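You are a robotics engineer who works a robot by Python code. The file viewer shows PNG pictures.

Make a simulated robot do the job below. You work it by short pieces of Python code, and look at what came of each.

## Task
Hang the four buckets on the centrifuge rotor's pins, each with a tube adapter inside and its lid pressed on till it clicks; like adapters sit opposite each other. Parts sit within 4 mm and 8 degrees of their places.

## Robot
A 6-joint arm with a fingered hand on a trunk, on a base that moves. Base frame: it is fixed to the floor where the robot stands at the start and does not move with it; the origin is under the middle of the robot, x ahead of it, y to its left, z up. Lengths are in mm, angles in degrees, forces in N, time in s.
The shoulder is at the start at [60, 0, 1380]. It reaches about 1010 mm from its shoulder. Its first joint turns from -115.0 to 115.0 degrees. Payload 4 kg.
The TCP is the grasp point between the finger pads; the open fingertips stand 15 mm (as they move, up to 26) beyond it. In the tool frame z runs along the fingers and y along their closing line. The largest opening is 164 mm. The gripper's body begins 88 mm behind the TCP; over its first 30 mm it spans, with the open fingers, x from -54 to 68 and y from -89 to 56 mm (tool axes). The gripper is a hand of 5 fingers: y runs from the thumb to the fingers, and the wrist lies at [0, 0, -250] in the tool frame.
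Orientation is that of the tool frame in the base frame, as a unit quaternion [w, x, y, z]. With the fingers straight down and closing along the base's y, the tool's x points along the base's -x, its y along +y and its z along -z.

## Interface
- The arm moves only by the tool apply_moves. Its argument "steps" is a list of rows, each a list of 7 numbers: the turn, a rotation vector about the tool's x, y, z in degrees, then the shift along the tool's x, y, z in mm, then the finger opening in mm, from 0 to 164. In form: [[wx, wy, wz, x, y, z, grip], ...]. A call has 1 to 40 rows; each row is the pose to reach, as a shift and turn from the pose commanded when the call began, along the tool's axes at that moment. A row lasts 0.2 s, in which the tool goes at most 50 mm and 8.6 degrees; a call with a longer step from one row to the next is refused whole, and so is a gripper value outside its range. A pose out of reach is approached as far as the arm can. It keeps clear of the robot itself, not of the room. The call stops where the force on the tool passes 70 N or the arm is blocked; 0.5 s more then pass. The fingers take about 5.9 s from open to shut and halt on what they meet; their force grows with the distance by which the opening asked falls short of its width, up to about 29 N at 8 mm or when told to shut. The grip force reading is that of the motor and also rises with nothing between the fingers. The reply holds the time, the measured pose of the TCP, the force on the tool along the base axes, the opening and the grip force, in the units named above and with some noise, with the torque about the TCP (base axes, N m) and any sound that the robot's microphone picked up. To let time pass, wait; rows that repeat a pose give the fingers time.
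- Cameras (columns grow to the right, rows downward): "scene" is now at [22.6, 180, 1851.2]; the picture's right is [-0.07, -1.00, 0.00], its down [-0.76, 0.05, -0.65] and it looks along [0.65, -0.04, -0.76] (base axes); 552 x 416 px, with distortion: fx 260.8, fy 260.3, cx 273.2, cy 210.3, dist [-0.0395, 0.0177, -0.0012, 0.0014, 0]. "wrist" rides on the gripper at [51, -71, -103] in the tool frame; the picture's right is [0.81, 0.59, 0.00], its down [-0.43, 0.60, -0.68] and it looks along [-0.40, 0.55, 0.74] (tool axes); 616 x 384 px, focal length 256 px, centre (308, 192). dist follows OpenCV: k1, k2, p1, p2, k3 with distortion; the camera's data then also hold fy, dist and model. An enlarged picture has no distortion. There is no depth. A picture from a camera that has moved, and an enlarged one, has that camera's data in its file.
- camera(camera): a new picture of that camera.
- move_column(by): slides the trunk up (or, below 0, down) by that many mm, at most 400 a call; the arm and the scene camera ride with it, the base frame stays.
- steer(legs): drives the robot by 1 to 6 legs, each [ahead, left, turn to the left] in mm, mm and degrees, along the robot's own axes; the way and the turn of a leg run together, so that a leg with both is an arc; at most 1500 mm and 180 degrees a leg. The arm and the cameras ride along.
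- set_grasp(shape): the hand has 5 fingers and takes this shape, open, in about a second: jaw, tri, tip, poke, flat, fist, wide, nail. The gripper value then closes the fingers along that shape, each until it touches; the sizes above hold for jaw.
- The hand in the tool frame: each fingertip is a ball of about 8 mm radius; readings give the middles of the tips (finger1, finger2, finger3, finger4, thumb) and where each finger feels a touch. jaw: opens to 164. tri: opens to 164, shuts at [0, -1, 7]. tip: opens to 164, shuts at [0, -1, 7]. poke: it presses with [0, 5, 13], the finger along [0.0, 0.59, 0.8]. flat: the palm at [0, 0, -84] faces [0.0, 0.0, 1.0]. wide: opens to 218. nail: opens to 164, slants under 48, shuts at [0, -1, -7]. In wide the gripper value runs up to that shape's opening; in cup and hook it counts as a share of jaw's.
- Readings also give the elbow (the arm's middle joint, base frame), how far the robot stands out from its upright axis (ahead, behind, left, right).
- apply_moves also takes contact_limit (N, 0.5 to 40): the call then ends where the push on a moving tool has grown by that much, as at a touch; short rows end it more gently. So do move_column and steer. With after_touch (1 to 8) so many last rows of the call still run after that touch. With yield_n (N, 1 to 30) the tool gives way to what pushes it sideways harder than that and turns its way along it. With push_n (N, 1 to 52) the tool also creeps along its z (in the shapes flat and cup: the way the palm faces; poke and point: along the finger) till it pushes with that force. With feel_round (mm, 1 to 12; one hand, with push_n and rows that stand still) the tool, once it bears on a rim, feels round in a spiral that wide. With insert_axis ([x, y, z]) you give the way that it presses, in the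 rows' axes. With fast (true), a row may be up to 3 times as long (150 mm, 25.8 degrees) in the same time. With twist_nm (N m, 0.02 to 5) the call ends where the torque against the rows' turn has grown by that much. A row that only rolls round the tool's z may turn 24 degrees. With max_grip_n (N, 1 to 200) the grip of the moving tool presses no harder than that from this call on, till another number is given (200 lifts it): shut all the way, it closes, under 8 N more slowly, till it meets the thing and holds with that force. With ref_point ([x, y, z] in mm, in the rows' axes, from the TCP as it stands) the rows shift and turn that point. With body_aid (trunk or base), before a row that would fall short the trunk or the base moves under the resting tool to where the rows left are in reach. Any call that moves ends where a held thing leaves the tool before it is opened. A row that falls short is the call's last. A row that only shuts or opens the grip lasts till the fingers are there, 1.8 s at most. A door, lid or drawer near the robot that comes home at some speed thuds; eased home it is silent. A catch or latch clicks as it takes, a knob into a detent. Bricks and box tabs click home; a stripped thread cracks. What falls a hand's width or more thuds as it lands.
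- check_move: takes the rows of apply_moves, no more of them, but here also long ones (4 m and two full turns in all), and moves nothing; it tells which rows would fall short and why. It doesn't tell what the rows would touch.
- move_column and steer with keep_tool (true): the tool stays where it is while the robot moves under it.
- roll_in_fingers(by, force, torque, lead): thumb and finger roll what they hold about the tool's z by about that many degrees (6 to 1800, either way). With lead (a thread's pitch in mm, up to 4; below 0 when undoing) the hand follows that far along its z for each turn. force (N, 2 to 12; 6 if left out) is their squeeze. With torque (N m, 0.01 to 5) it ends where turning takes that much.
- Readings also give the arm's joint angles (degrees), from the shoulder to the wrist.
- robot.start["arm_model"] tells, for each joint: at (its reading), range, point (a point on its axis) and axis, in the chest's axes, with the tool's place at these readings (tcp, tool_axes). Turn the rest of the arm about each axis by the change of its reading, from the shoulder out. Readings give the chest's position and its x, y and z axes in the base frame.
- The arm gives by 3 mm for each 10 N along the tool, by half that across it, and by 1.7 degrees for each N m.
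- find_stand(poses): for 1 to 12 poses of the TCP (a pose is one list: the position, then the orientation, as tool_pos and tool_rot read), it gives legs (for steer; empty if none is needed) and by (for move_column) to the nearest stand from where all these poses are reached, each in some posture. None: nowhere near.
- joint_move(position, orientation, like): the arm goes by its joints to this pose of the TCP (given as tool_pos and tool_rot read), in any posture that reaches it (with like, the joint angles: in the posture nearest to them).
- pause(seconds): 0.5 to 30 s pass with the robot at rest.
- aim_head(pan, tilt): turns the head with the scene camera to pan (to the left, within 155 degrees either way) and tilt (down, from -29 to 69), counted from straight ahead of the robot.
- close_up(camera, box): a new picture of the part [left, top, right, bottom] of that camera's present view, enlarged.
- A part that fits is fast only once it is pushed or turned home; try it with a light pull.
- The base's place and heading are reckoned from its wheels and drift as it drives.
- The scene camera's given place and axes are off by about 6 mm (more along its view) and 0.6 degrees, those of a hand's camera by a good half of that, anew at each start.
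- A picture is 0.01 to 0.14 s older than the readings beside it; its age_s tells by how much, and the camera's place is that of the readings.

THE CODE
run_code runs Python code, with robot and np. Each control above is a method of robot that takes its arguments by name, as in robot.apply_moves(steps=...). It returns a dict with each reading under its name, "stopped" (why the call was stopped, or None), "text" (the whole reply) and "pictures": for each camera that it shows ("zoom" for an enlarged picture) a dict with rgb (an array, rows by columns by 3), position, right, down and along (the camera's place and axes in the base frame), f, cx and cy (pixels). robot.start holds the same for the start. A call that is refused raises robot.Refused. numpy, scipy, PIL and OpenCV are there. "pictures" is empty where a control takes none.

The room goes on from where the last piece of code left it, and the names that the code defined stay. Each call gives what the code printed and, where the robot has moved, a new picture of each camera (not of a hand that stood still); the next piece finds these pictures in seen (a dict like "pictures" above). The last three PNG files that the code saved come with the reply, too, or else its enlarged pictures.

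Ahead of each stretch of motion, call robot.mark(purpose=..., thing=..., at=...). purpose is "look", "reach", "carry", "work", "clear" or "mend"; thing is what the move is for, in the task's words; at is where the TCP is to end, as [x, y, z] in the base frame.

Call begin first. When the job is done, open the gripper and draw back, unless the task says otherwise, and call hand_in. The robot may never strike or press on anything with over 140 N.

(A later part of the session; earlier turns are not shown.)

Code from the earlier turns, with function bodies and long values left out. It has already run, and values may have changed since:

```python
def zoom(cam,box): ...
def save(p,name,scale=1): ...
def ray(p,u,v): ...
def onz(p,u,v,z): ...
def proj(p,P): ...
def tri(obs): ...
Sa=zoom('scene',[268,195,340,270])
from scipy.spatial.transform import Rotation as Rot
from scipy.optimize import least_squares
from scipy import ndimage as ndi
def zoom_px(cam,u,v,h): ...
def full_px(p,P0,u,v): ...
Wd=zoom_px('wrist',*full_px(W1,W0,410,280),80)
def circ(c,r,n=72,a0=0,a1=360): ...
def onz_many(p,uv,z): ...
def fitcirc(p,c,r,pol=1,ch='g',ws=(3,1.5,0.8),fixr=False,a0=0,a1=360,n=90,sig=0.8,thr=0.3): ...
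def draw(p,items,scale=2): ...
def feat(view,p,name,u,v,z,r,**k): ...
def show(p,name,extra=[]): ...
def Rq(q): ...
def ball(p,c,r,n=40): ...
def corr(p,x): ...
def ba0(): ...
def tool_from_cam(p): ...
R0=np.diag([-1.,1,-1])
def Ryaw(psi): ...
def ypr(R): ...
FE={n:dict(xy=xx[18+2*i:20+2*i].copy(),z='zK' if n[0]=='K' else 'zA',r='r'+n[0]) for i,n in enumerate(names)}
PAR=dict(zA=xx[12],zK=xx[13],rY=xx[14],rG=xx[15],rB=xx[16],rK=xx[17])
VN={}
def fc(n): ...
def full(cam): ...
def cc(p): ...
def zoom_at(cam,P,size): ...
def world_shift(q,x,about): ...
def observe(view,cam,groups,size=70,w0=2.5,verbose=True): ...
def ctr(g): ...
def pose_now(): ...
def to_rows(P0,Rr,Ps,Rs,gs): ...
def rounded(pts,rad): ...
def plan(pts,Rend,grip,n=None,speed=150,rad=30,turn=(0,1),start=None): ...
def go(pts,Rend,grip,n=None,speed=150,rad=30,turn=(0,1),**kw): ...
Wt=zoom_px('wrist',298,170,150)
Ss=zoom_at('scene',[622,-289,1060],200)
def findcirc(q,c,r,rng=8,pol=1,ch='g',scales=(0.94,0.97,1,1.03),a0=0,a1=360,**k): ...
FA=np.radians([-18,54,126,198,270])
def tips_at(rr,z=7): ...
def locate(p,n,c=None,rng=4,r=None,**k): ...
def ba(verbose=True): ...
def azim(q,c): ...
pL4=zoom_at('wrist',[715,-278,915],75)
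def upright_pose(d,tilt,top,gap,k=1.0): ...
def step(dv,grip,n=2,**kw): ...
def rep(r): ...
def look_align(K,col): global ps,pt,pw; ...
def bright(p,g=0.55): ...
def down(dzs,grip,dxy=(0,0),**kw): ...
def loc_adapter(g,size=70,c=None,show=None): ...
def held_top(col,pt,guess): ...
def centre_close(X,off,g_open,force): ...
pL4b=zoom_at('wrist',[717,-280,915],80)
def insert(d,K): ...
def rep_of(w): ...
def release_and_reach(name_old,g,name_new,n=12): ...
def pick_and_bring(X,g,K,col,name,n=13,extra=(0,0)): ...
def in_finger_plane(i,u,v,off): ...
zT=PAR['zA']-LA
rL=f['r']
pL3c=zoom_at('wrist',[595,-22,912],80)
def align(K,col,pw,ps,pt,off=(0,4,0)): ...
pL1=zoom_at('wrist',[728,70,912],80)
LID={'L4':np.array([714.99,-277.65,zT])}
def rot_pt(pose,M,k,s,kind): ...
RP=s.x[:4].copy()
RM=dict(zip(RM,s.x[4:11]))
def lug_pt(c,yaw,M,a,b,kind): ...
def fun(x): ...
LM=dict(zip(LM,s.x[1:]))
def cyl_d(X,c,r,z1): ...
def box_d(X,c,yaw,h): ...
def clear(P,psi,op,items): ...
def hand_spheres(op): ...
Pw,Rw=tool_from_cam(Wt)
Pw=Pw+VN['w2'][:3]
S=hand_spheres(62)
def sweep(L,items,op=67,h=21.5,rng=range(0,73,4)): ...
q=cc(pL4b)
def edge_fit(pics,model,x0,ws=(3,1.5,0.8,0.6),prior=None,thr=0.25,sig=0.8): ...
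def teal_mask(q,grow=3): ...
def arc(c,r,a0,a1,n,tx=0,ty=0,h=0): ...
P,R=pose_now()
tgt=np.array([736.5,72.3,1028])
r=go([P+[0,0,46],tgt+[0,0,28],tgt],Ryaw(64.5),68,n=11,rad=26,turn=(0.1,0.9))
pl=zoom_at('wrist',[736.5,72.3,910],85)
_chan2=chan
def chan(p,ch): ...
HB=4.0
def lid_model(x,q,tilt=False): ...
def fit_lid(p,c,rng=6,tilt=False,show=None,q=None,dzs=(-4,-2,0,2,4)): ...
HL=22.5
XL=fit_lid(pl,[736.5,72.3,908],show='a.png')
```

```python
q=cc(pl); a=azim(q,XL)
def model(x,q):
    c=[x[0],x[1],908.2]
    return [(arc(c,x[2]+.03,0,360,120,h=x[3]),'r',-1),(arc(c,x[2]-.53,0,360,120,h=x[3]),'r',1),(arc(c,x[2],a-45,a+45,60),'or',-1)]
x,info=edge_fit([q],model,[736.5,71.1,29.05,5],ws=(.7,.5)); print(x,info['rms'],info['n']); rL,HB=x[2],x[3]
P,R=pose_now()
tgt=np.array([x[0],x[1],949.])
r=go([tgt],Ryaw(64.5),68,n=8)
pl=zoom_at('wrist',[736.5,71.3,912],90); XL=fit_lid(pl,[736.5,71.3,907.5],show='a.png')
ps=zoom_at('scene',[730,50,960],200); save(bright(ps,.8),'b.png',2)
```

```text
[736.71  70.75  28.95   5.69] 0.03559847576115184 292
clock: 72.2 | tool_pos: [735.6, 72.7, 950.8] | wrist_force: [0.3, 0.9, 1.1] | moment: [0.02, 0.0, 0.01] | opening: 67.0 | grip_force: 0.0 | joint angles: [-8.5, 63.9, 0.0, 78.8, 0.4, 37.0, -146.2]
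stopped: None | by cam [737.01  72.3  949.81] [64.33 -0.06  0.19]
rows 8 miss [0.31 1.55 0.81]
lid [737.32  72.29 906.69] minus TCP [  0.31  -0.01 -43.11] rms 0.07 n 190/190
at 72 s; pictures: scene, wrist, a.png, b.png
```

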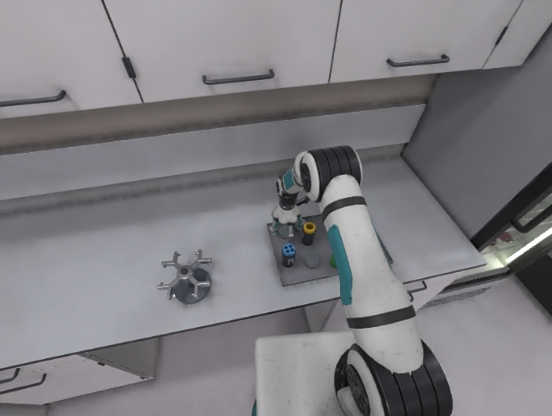

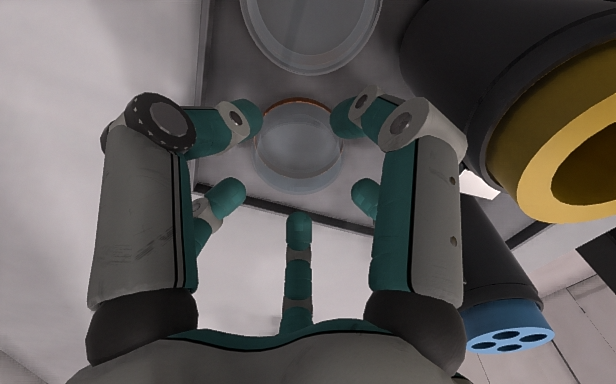

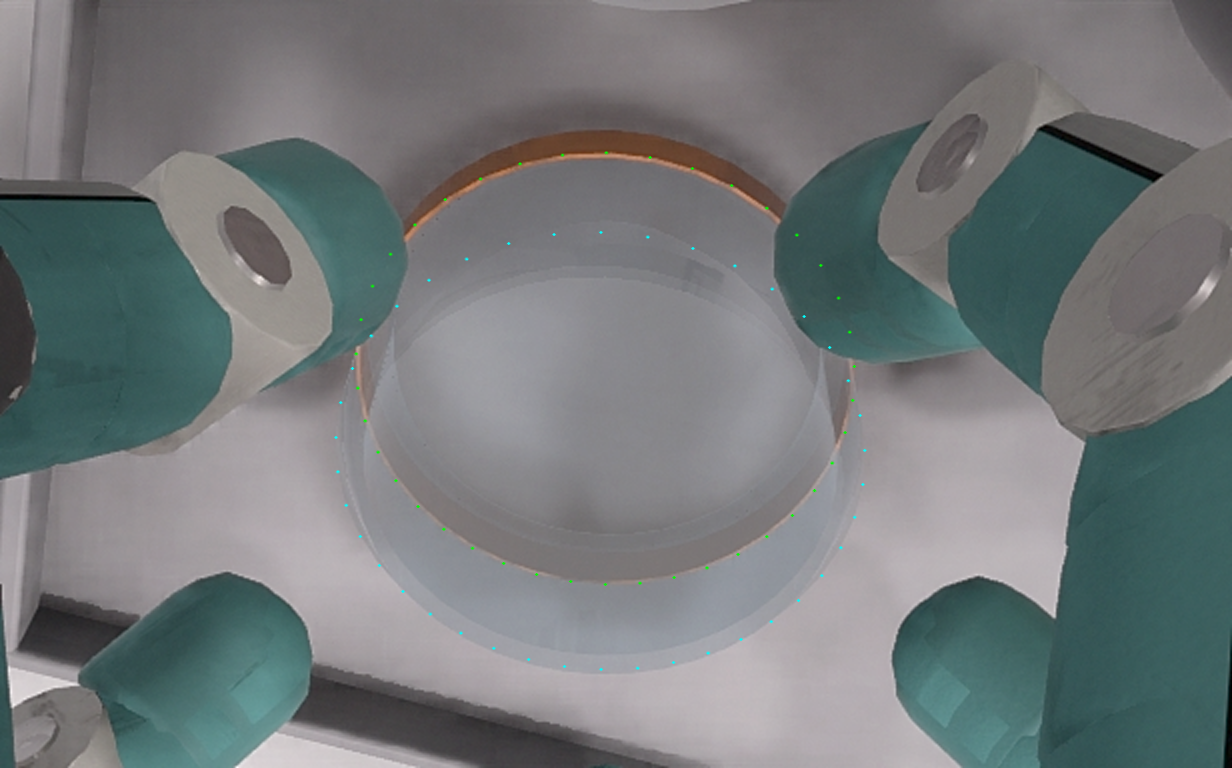

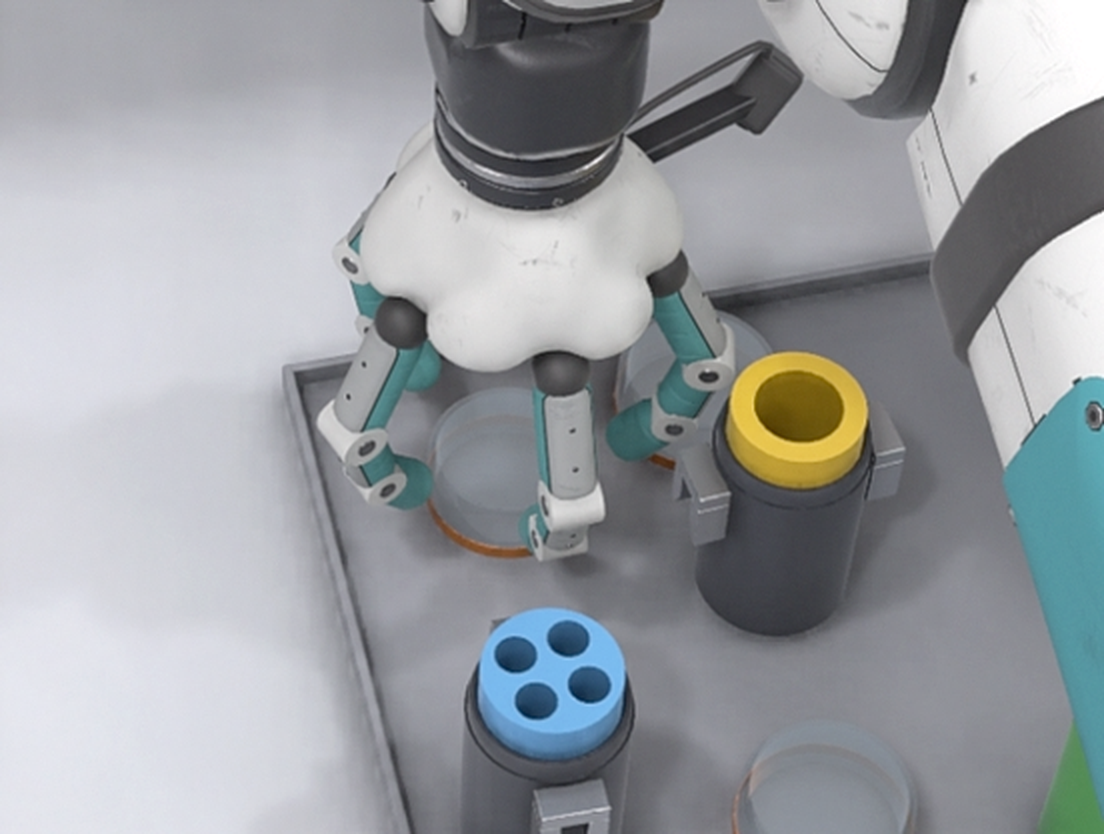

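```python
def grip_lid(XL,h=21,force=28):
    P,R=pose_now(); dv=R.T@(XL[:3]+[0,0,h]-P)-[-0.3,0.3,0]
    rows=[[0,0,0,float(dv[0]),float(dv[1]),float(dv[2]*k),g] for k,g in [(0.15,68),(0.45,68),(0.75,68),(0.93,68),(1,64)]]+[[0,0,0,*map(float,dv),0]]
    r=robot.apply_moves(steps=rows,max_grip_n=force); rep(r); return r
r=grip_lid(XL)
pl=zoom_at('wrist',XL[:3]+[0,0,8],90); XL=fit_lid(pl,XL[:3],show='a.png',tilt=True,rng=3)
```

```text
clock: 74.4 | tool_pos: [735.8, 72.2, 927.7] | wrist_force: [-0.2, 0.9, 1.0] | moment: [-0.02, 0.01, 0.02] | opening: 58.8 | grip_force: 28.3 | touch: [[28.6, -8.9, 4.8], [16.3, 23.5, 5.4], [-17.0, 23.5, 5.2], [-28.1, -8.3, 5.2], [-0.1, -27.9, 4.6]] | joint angles: [-8.5, 66.8, 0.0, 77.0, 0.4, 35.9, -146.2]
stopped: None | by cam [736.89  71.49 927.39] [64.32 -0.09  0.12]
lid [737.03  71.5  907.06  -0.18  -0.32] minus TCP [  0.14   0.01 -20.33] rms 0.11 n 131/138
at 74 s; pictures: scene, wrist, a.png
```

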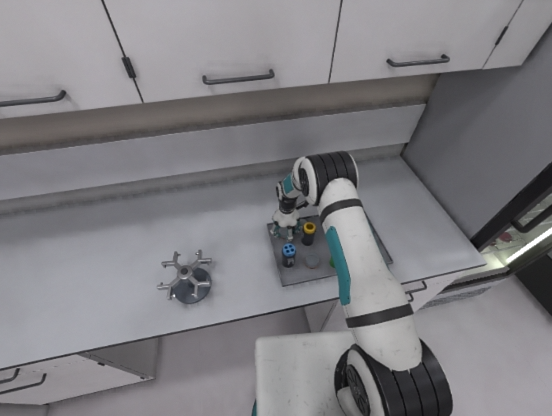

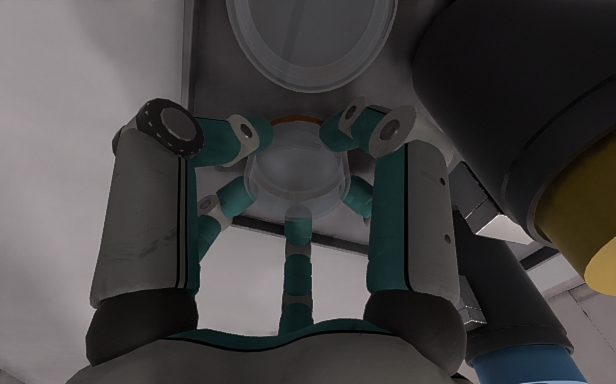

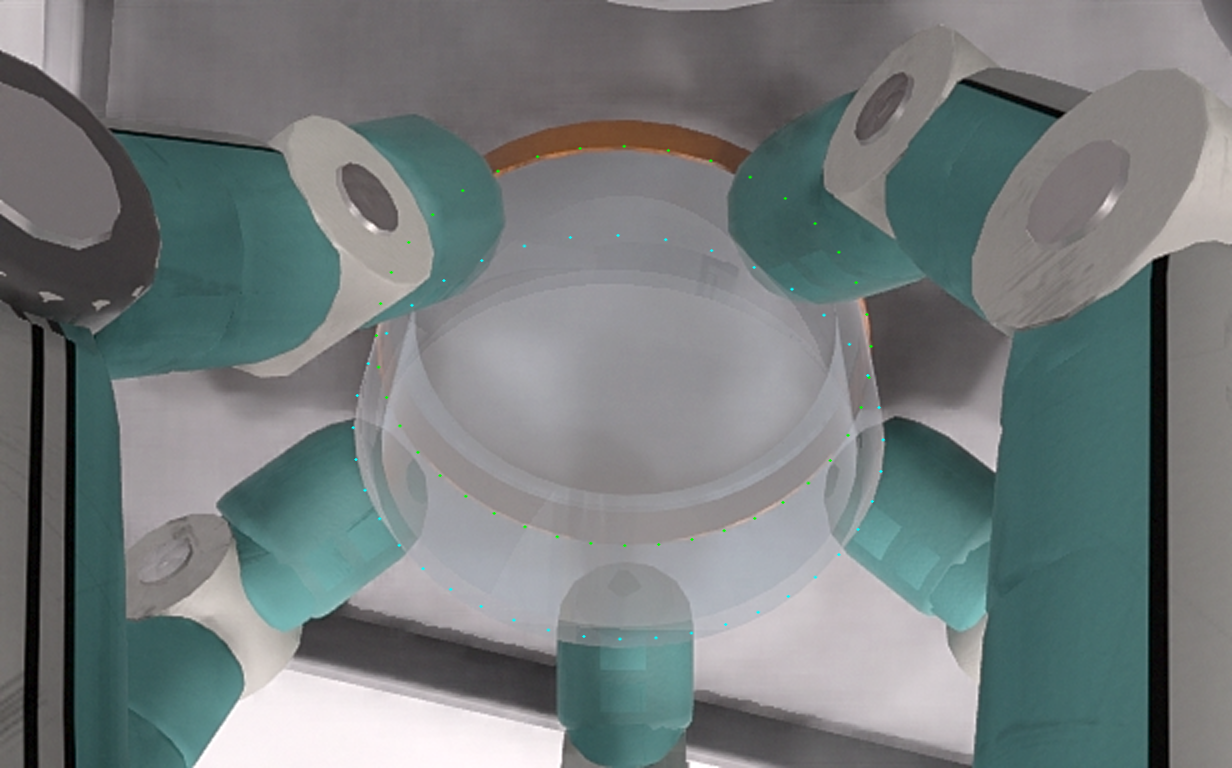

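```python
P,R=pose_now(); LT=R.T@(XL[:3]-P); print(LT)
tgt=np.array([692.6,-16.5,1033.])
robot.mark(purpose='carry',thing='lid',at=[692.6,-16.5,1012])
r=go([np.r_[P[:2],1058],tgt+[0,0,24],tgt],Ryaw(47),0,n=14,rad=[28,22],turn=(0.5,0.95))
P,R=pose_now()
pl=zoom_at('wrist',P-[0,0,28],90); ps=zoom_at('scene',ctr('K2')+[0,0,10],150)
XL=fit_lid(pl,P+R@LT,show='a.png',tilt=True,rng=2,dzs=(-1,0,1))
save(bright(ps,.8),'b.png',2)
```

```text
[-0.02 -0.11 20.33]
clock: 77.5 | tool_pos: [692.7, -17.2, 1031.8] | wrist_force: [-0.5, 0.6, -0.4] | moment: [-0.03, -0.01, 0.0] | opening: 58.8 | grip_force: 28.5 | touch: [[28.0, -9.6, 5.4], [16.9, 24.1, 4.6], [-16.9, 24.2, 5.3], [-28.0, -8.6, 4.6], [-0.2, -29.6, 4.9]] | joint angles: [-0.3, 48.3, 0.0, 95.1, -0.2, 36.7, -136.9]
stopped: None | by cam [ 693.44  -16.73 1032.32] [47.29  0.28 -0.05]
rows 14 miss [ 0.84 -0.23 -0.68]
lid [ 693.05  -15.76 1010.63    1.35   -0.84] minus TCP [ -0.39   0.97 -21.68] rms 0.13 n 130/138
at 78 s; pictures: scene, wrist, a.png, b.png
```

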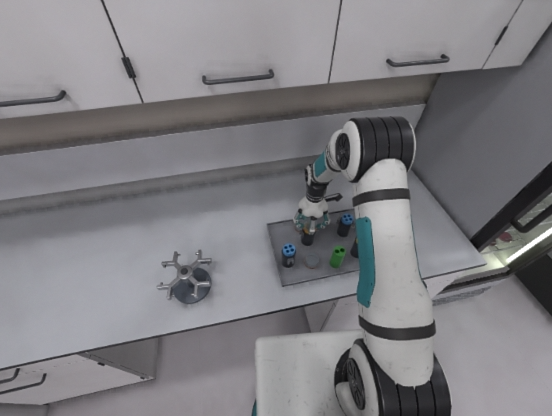

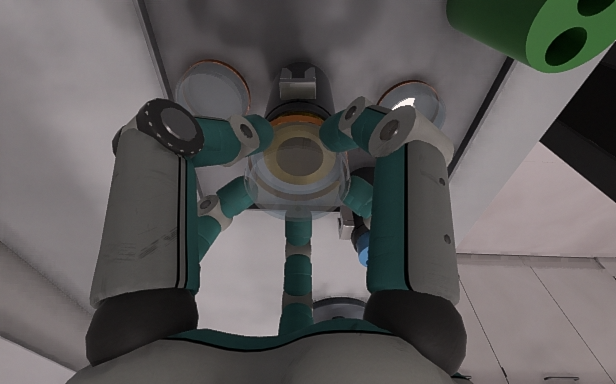

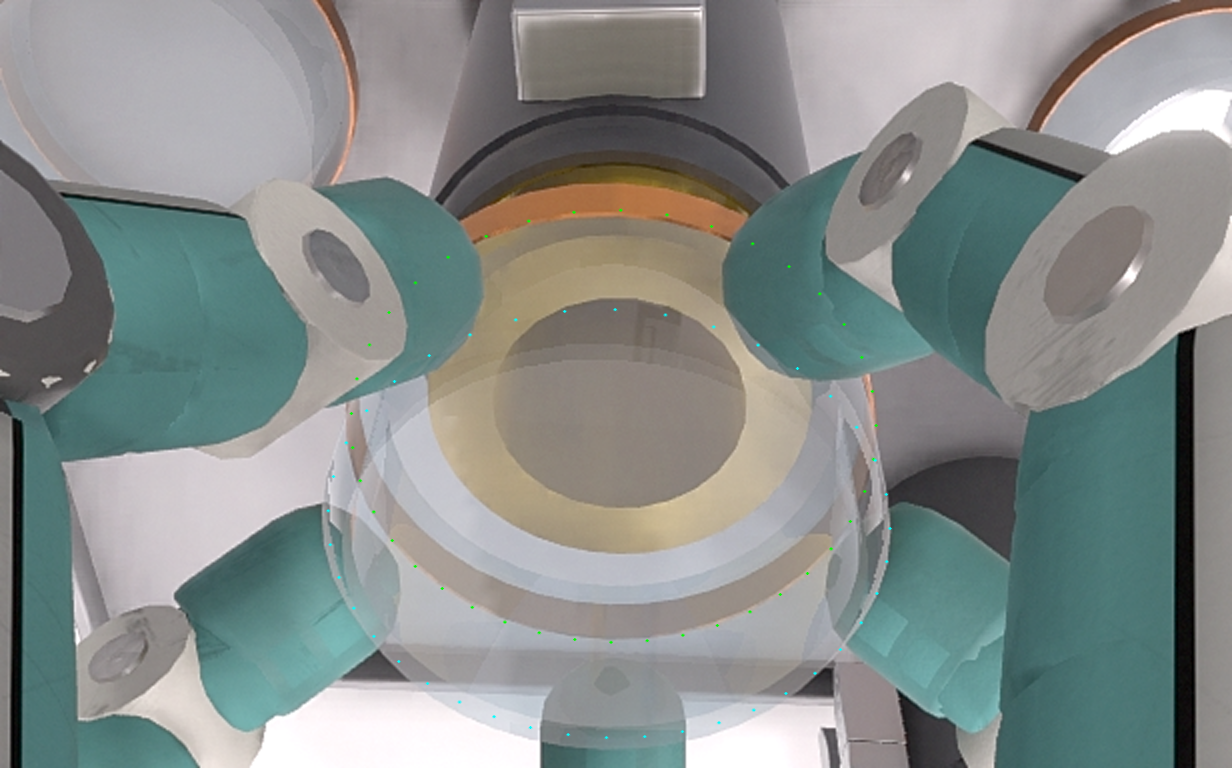

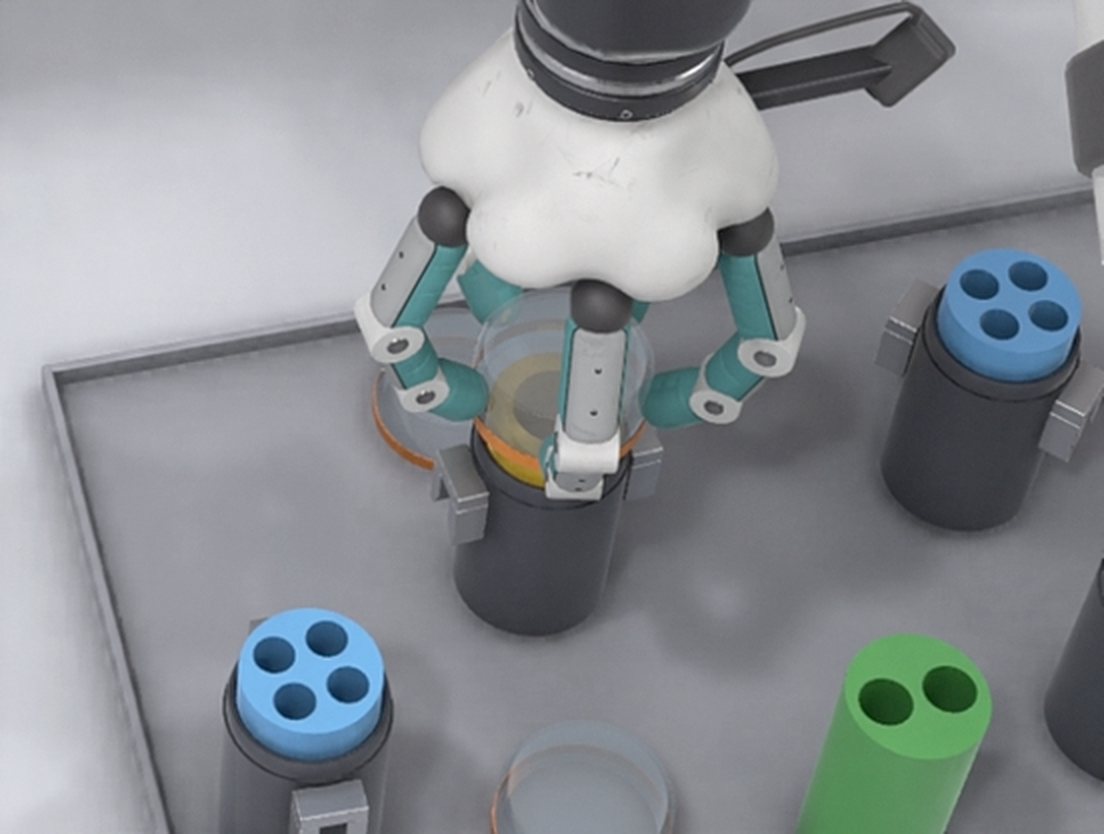

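```python
def lid_in_hand(p,LT,show=None):
    q=cc(p); q['mask']=teal_mask(q); P,R=tool_from_cam(p); c=P+R@LT; a=azim(q,c)
    t0=np.degrees(np.cross([0,0,1],-R[:,2]))[:2]
    def model(x,q):
        t=x[3:5]
        return [(arc(x[:3],rL,a-28,a+28,50,*t),'or',-1),(arc(x[:3],rL-.53,a-28,a+28,50,*t,h=HB),'or',1),(arc(x[:3],rL,a+65,a+295,100,*t,h=HB),'or',-1),(arc(x[:3],rL-.5,a+75,a+285,80,*t,h=HL),'g',0)]
    x,info=edge_fit([q],model,np.r_[c,t0],ws=(1,.7,.5),thr=.15)
    print('lid in hand',R.T@(x[:3]-P),'tilt',x[3:],'tool tilt',t0,'rms %.2f n %d/%d'%(info['rms'],info['n'],info['N']))
    return x,[(proj(q,P_[::3]),(0,255,0)) for P_,_,_ in model(x,q)]
def bucket_under(p,c,col):
    q=cc(p); P,R=tool_from_cam(p); a=azim(q,c)
    if col=='Y': f=findcirc(q,c,PAR['rY'],rng=4,scales=(.98,1,1.02)); s=PAR['rY']/f['r']; X=q['position']+(f['c']-q['position'])*s; uv=f['uv']; rms=f['rms']
    else:
        X,uv,rms=fit_blue(q,c)
    g=findcirc(q,X-[0,0,20.7],26.5,rng=1.5,scales=(1,),a0=a-48,a1=a+48,fixr=True)
    print('adapter top',X,'-TCP',X-P,'%.2f'%rms,'ring-adapter',(g['c']-X)[:2],'%.2f %d'%(g['rms'],g['n']))
    return X,g['c'],[(uv[::3],(255,0,0)),(g['uv'][::3],(255,0,0))]
HL=23.5
x,it=lid_in_hand(pl,LT); XA,XR,it2=bucket_under(pl,np.array([692.8,-16,1007.7]),'Y'); save(draw(bright(pl,.75),it+it2),'a.png')
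print('lid - seat',P+R@LT-XR, x[:3]-XR)
```

```text
lid in hand [ 0.18 -0.3  20.07] tilt [-0.54 -0.13] tool tilt [-0.05  0.28] rms 0.10 n 208/211
adapter top [ 692.73  -16.55 1008.72] -TCP [ -0.71   0.18 -23.59] 0.04 ring-adapter [ 0.49 -0.47] 0.05 78
lid - seat [ 0.22  0.2  23.96] [ 0.22 -0.07 24.22]
at 78 s; pictures: a.png
```

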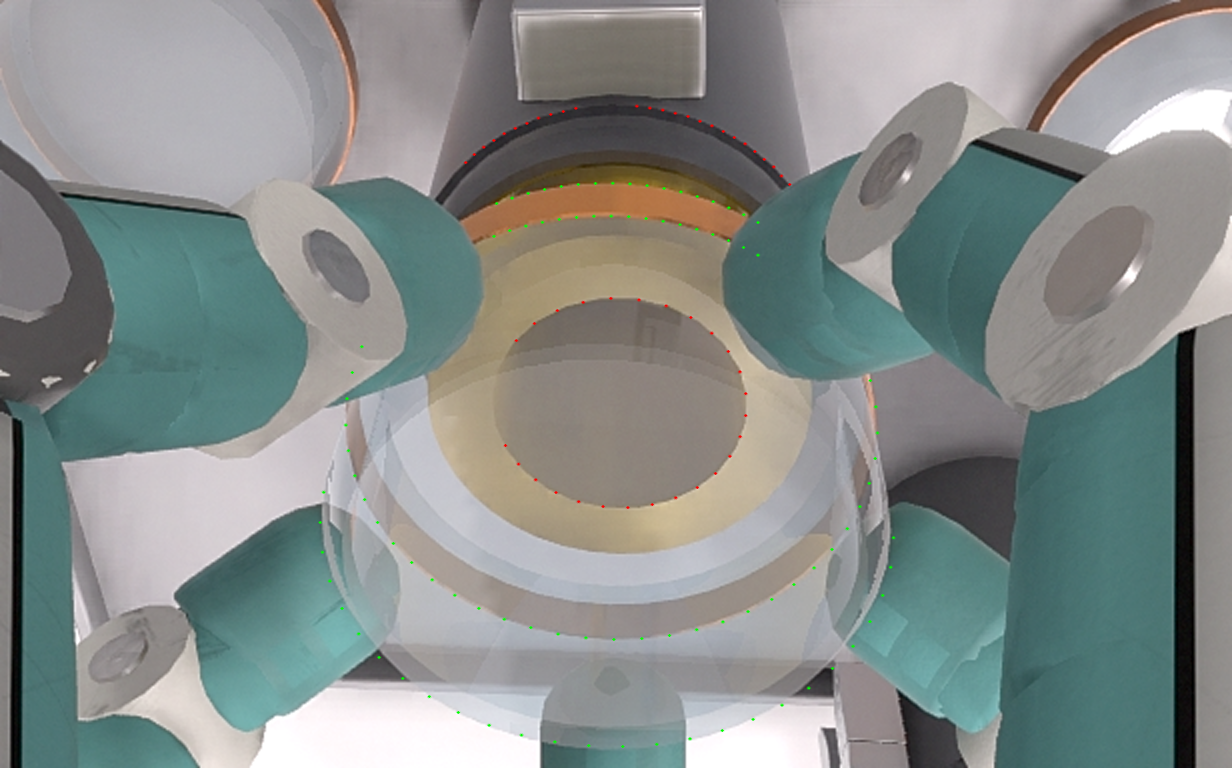

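```python
robot.mark(purpose='work',thing='lid',at=[693.2,-16.8,1007.])
r=down([4,9,13,15,16.5,18,19,20,21,22,23,24,25],0,dxy=(-0.3,0),contact_limit=8)
def seat_gap(col,c,show='a.png'):
    global pl
    P,R=pose_now(); pl=zoom_at('wrist',P-[0,0,28],95)
    x,it=lid_in_hand(pl,LT); q=cc(pl)
    if col=='Y': f=findcirc(q,c,PAR['rY'],rng=4,scales=(.98,1,1.02)); s=PAR['rY']/f['r']; X=q['position']+(f['c']-q['position'])*s; uv=f['uv']
    else: X,uv,_=fit_blue(q,c)
    print('adapter top',X,'lid bottom - seat',x[:3]-(X-[0,0,20.7]))
    save(draw(bright(pl,.75),it+[(uv[::3],(255,0,0))]),show); return x,X
x,XA=seat_gap('Y',XA)
```

```text
clock: 80.4 | tool_pos: [692.8, -17.0, 1008.4] | wrist_force: [-0.4, -0.8, 1.0] | moment: [-0.03, 0.03, 0.01] | opening: 58.5 | grip_force: 28.2 | touch: [[27.3, -9.1, 4.4], [17.1, 23.8, 4.9], [-16.4, 24.2, 5.2], [-28.5, -7.4, 5.1], [0.4, -28.4, 5.1]] | joint angles: [-0.2, 51.2, 0.0, 94.1, 0.5, 34.9, -137.6] | heard: snap
stopped: None | by cam [ 693.41  -17.83 1009.31] [47.28  0.3   0.35]
moved [ -0.03  -1.1  -23.01]
lid in hand [ 0.21 -0.17 19.99] tilt [ 0.24 -0.05] tool tilt [0.35 0.3 ] rms 0.08 n 146/149
adapter top [ 692.62  -17.49 1008.24] lid bottom - seat [ 0.67 -0.49  1.79]
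at 80 s; pictures: scene, wrist, a.png
```

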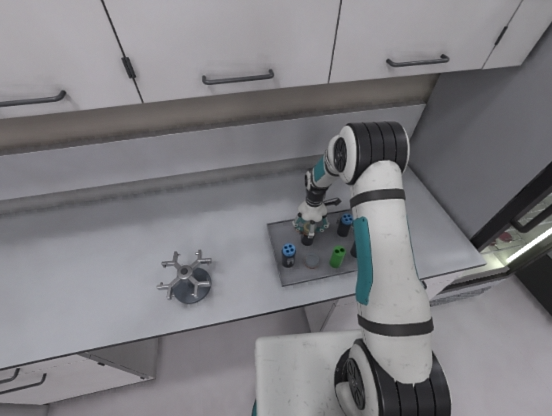

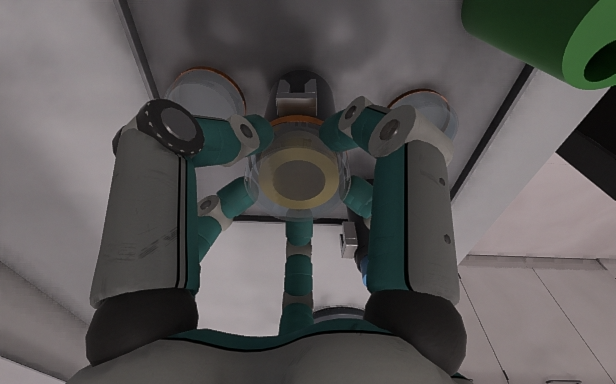

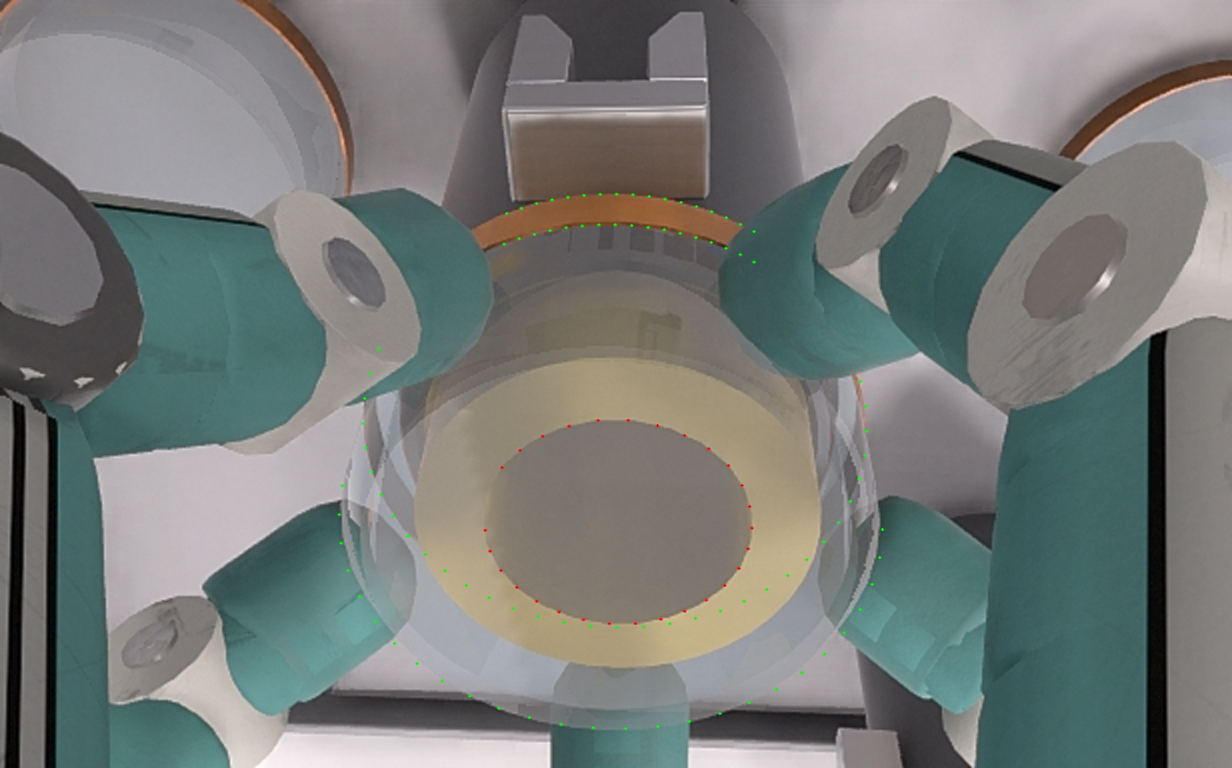

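```python
r=down([1,2,3,4,5,6],0,contact_limit=12)
x,XA=seat_gap('Y',XA)
```

```text
clock: 82.5 | tool_pos: [693.0, -17.2, 1008.0] | wrist_force: [-0.8, 0.2, 1.9] | moment: [-0.05, 0.0, 0.04] | opening: 58.5 | grip_force: 28.5 | touch: [[28.0, -7.6, 5.2], [15.3, 24.7, 5.3], [-16.9, 23.3, 4.8], [-27.3, -8.3, 4.6], [-0.3, -28.7, 5.4]] | joint angles: [-0.1, 51.3, 0.0, 93.9, 0.6, 35.0, -137.6] | stopped in row 6: the force on the tool changed by as much as was asked; the commanded pose now lies on the row's line, as far along as the tool got
stopped: stopped in row 6: the force on the tool changed by as much as was asked; the commanded pose now lies on the row's line, as far along as the tool got | by cam [ 693.54  -18.02 1008.85] [47.3   0.39  0.35]
moved [ 0.13 -0.19 -0.46]
lid in hand [ 0.17 -0.01 19.92] tilt [0.33 0.13] tool tilt [0.35 0.39] rms 0.09 n 144/147
adapter top [ 692.88  -17.2  1008.33] lid bottom - seat [ 0.42 -0.83  1.3 ]
at 83 s; pictures: scene, wrist, a.png
```

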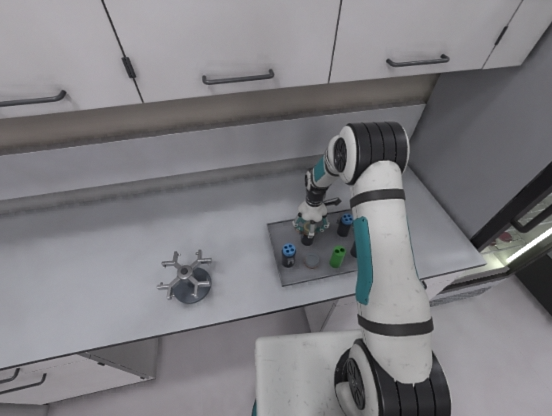

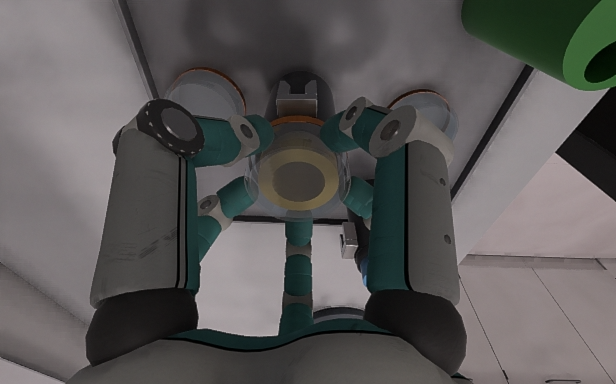

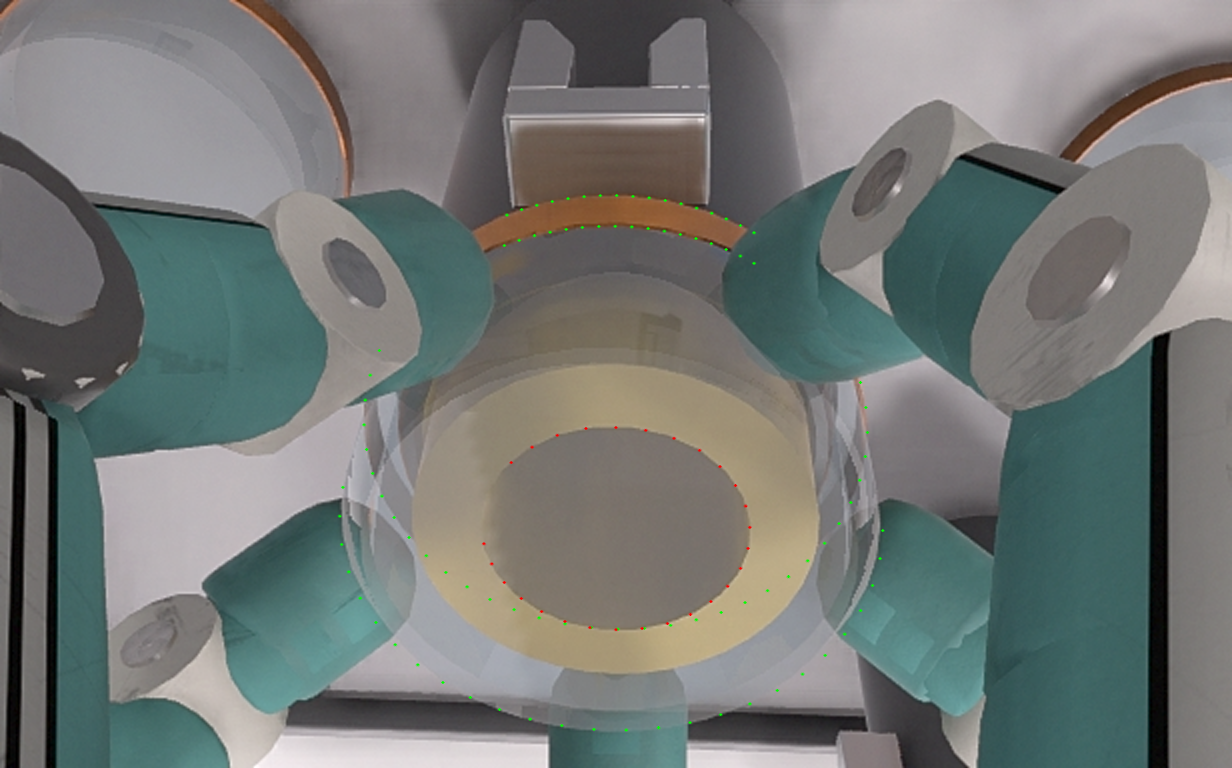

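```python
robot.mark(purpose='work',thing='lid',at=[693.2,-17.5,1018.])
r=down([-2,-5,-8,-10,-10,-10],0)
x,XA2=seat_gap('Y',XA+[0,0,9])
```

```text
clock: 84.2 | tool_pos: [692.7, -15.8, 1016.4] | wrist_force: [0.2, 0.1, -2.9] | mean force: [0.11, -0.09, -3.07] | moment: [0.03, -0.03, 0.01] | opening: 58.5 | grip_force: 28.1 | touch: [[27.6, -8.2, 4.1], [16.7, 23.9, 4.6], [-16.7, 23.5, 4.7], [-28.1, -8.5, 5.7], [-0.2, -29.3, 5.4]] | joint angles: [-0.2, 50.1, 0.0, 94.6, 0.6, 35.4, -137.6]
stopped: None | by cam [ 693.29  -16.48 1016.69] [47.35  0.26  0.27]
moved [-0.25  1.54  7.84]
lid in hand [ 0.13 -0.07 20.21] tilt [-0.03 -0.03] tool tilt [0.27 0.26] rms 0.08 n 150/157
adapter top [ 692.68  -15.53 1015.84] lid bottom - seat [ 0.49 -1.    1.34]
at 84 s; pictures: scene, wrist, a.png
```

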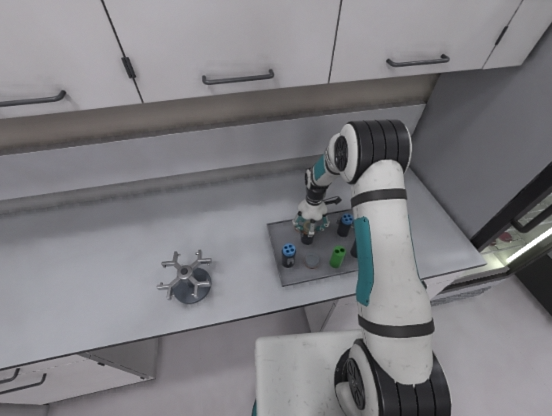

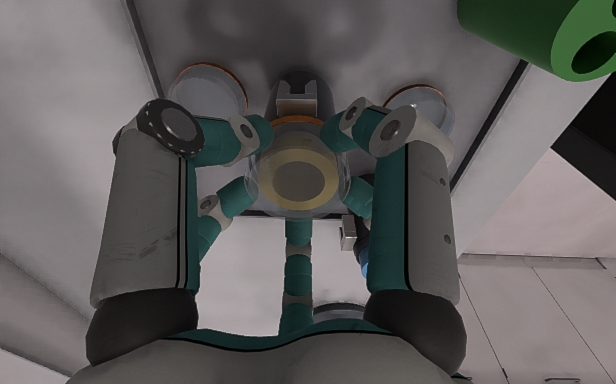

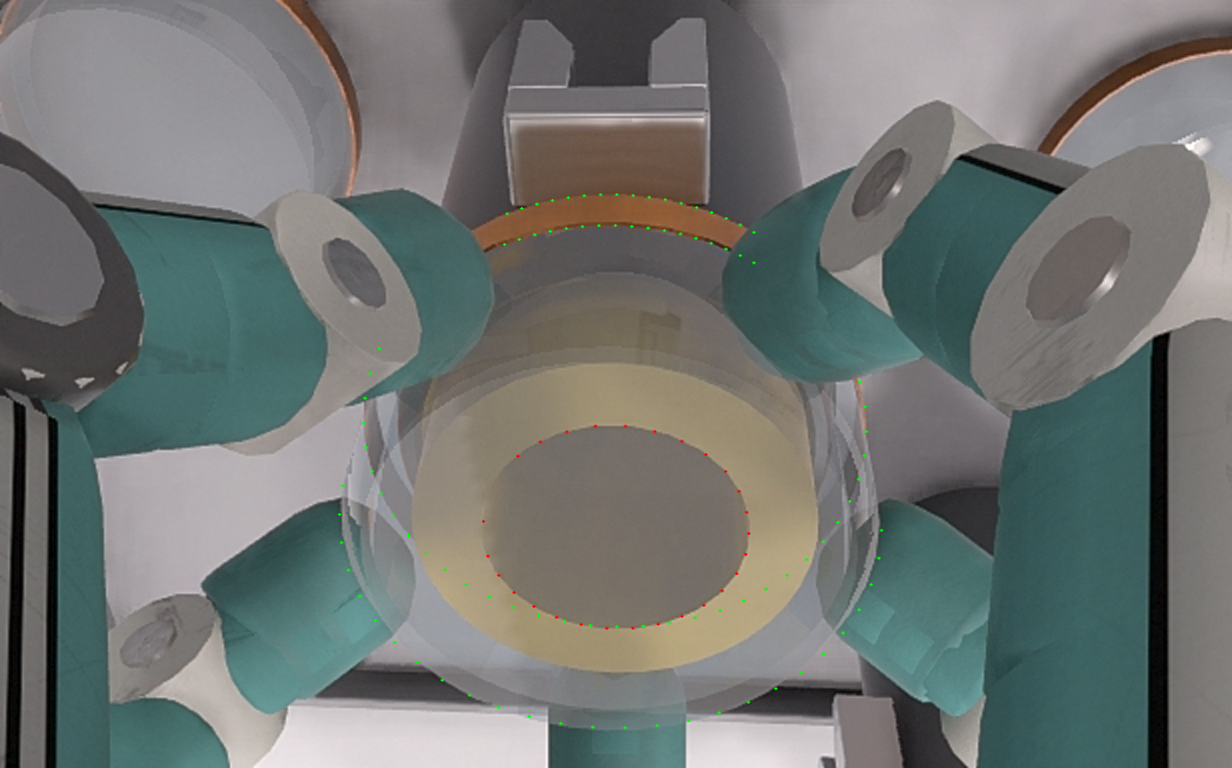

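```python
def seg(a,b,n=20,m=0.1): t=np.linspace(m,1-m,n)[:,None]; return a+(b-a)*t
def lug_edges(c,yaw,Rt=np.eye(3)):
    th=np.radians(yaw);e=np.array([np.cos(th),np.sin(th),0]);t=np.array([-e[1],e[0],0]);M=LM
    X=lambda r,w,h: np.array(c)+Rt@(r*e+w*t-np.array([0,0,h]))
    out=[seg(X(M['ro'],-M['w'],M['t']),X(M['ro'],M['w'],M['t']))]
    for s in (-1,1):
        out+=[seg(X(M['ro'],s*M['w'],M['t']),X(M['ri']+1,s*M['w'],M['t'])),seg(X(M['ro'],s*M['w'],M['t']),X(M['ro'],s*M['w'],M['b'])),seg(X(M['ro'],s*M['w'],M['b']),X(M['ro'],s*7.8,M['b']),6,.2)]
    return out
def bucket_in_hand(p,x,yaw0=None,show='a.png'):
    q=cc(p);P,R=tool_from_cam(p); Rt=Rot.from_rotvec(np.cross([0,0,1],-R[:,2])).as_matrix()
    c0=x[:3]+[0,0,5.8]; yaw0=azim(q,c0) if yaw0 is None else yaw0
    g=ndi.gaussian_gradient_magnitude(chan(q,'lg'),1.0); best=None
    for dy in np.arange(-12,12.1,.25):
        uv=proj(q,np.vstack(lug_edges(c0,yaw0+dy,Rt))); sc=np.minimum(ndi.map_coordinates(g,[uv[:,1]-.5,uv[:,0]-.5],order=1),3).mean()
        if best is None or sc>best[0]: best=(sc,yaw0+dy)
    model=lambda y,q:[(E,'lg',0) for E in lug_edges(c0+[0,0,y[1]],y[0],Rt)]
    y,info=edge_fit([q],model,[best[1],0],ws=(.8,.5))
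    c=c0+[0,0,y[1]]; th=np.radians(y[0])
    BT=R.T@(c-P); ET=R.T@Rt@np.array([np.cos(th),np.sin(th),0])
    print('hook yaw %.2f dz %.2f'%tuple(y),'bore centre in tool',BT,'rms %.2f n %d/%d'%(info['rms'],info['n'],info['N']))
    save(draw(bright(p,.75),[(proj(q,E[::2]),(255,0,0)) for E,_,_ in model(y,q)]),show)
    return BT,ET
BT,ET=bucket_in_hand(pl,x,show='c.png')
def psi_for(ET,az):
    e=R0@ET; return (az-np.degrees(np.arctan2(e[1],e[0]))+180)%360-180
psi=psi_for(ET,RP[3]+270); print(psi)
s0=rot_pt(RP,RM,0,0,'mid'); tgt=np.r_[s0[:2]+[-1,11],1130.]
P,R=pose_now()
pts=[P+[0,0,60],np.array([665,200,1146.]),tgt+[0,0,18],tgt]
rows,_,_=plan(pts,Ryaw(psi),0,n=22,rad=[45,90,18],turn=(.15,.9)); print(robot.check_move(steps=rows)['text'].split('\n')[0])
robot.mark(purpose='carry',thing='bucket',at=[float(tgt[0]),float(tgt[1]),1040.])
r=go(pts,Ryaw(psi),0,n=22,rad=[45,90,18],turn=(.15,.9))
pr=zoom_at('wrist',tgt-[10,0,115],130); ps=zoom_at('scene',s0+[-30,0,30],190)
save(pr,'a.png',2);save(ps,'b.png',2)
```

```text
hook yaw -78.02 dz 0.80 bore centre in tool [ 0.12 -0.03 13.6 ] rms 0.16 n 112/112
36.41166656971461
every row is in reach
clock: 89.2 | tool_pos: [600.3, 446.6, 1130.1] | wrist_force: [1.0, 0.8, -3.3] | moment: [-0.03, 0.02, -0.01] | opening: 58.5 | grip_force: 28.2 | touch: [[27.2, -8.1, 4.5], [16.2, 24.2, 4.9], [-16.1, 24.1, 4.7], [-28.3, -7.7, 5.4], [-0.3, -29.3, 4.6]] | joint angles: [-44.6, 51.3, 0.0, 71.8, 0.3, 56.8, -82.1]
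stopped: None | by cam [ 601.13  445.54 1129.06] [36.53  0.17  0.17]
rows 22 miss [-1.21 -0.75 -0.94]
at 89 s; pictures: scene, wrist, c.png, a.png, b.png
```

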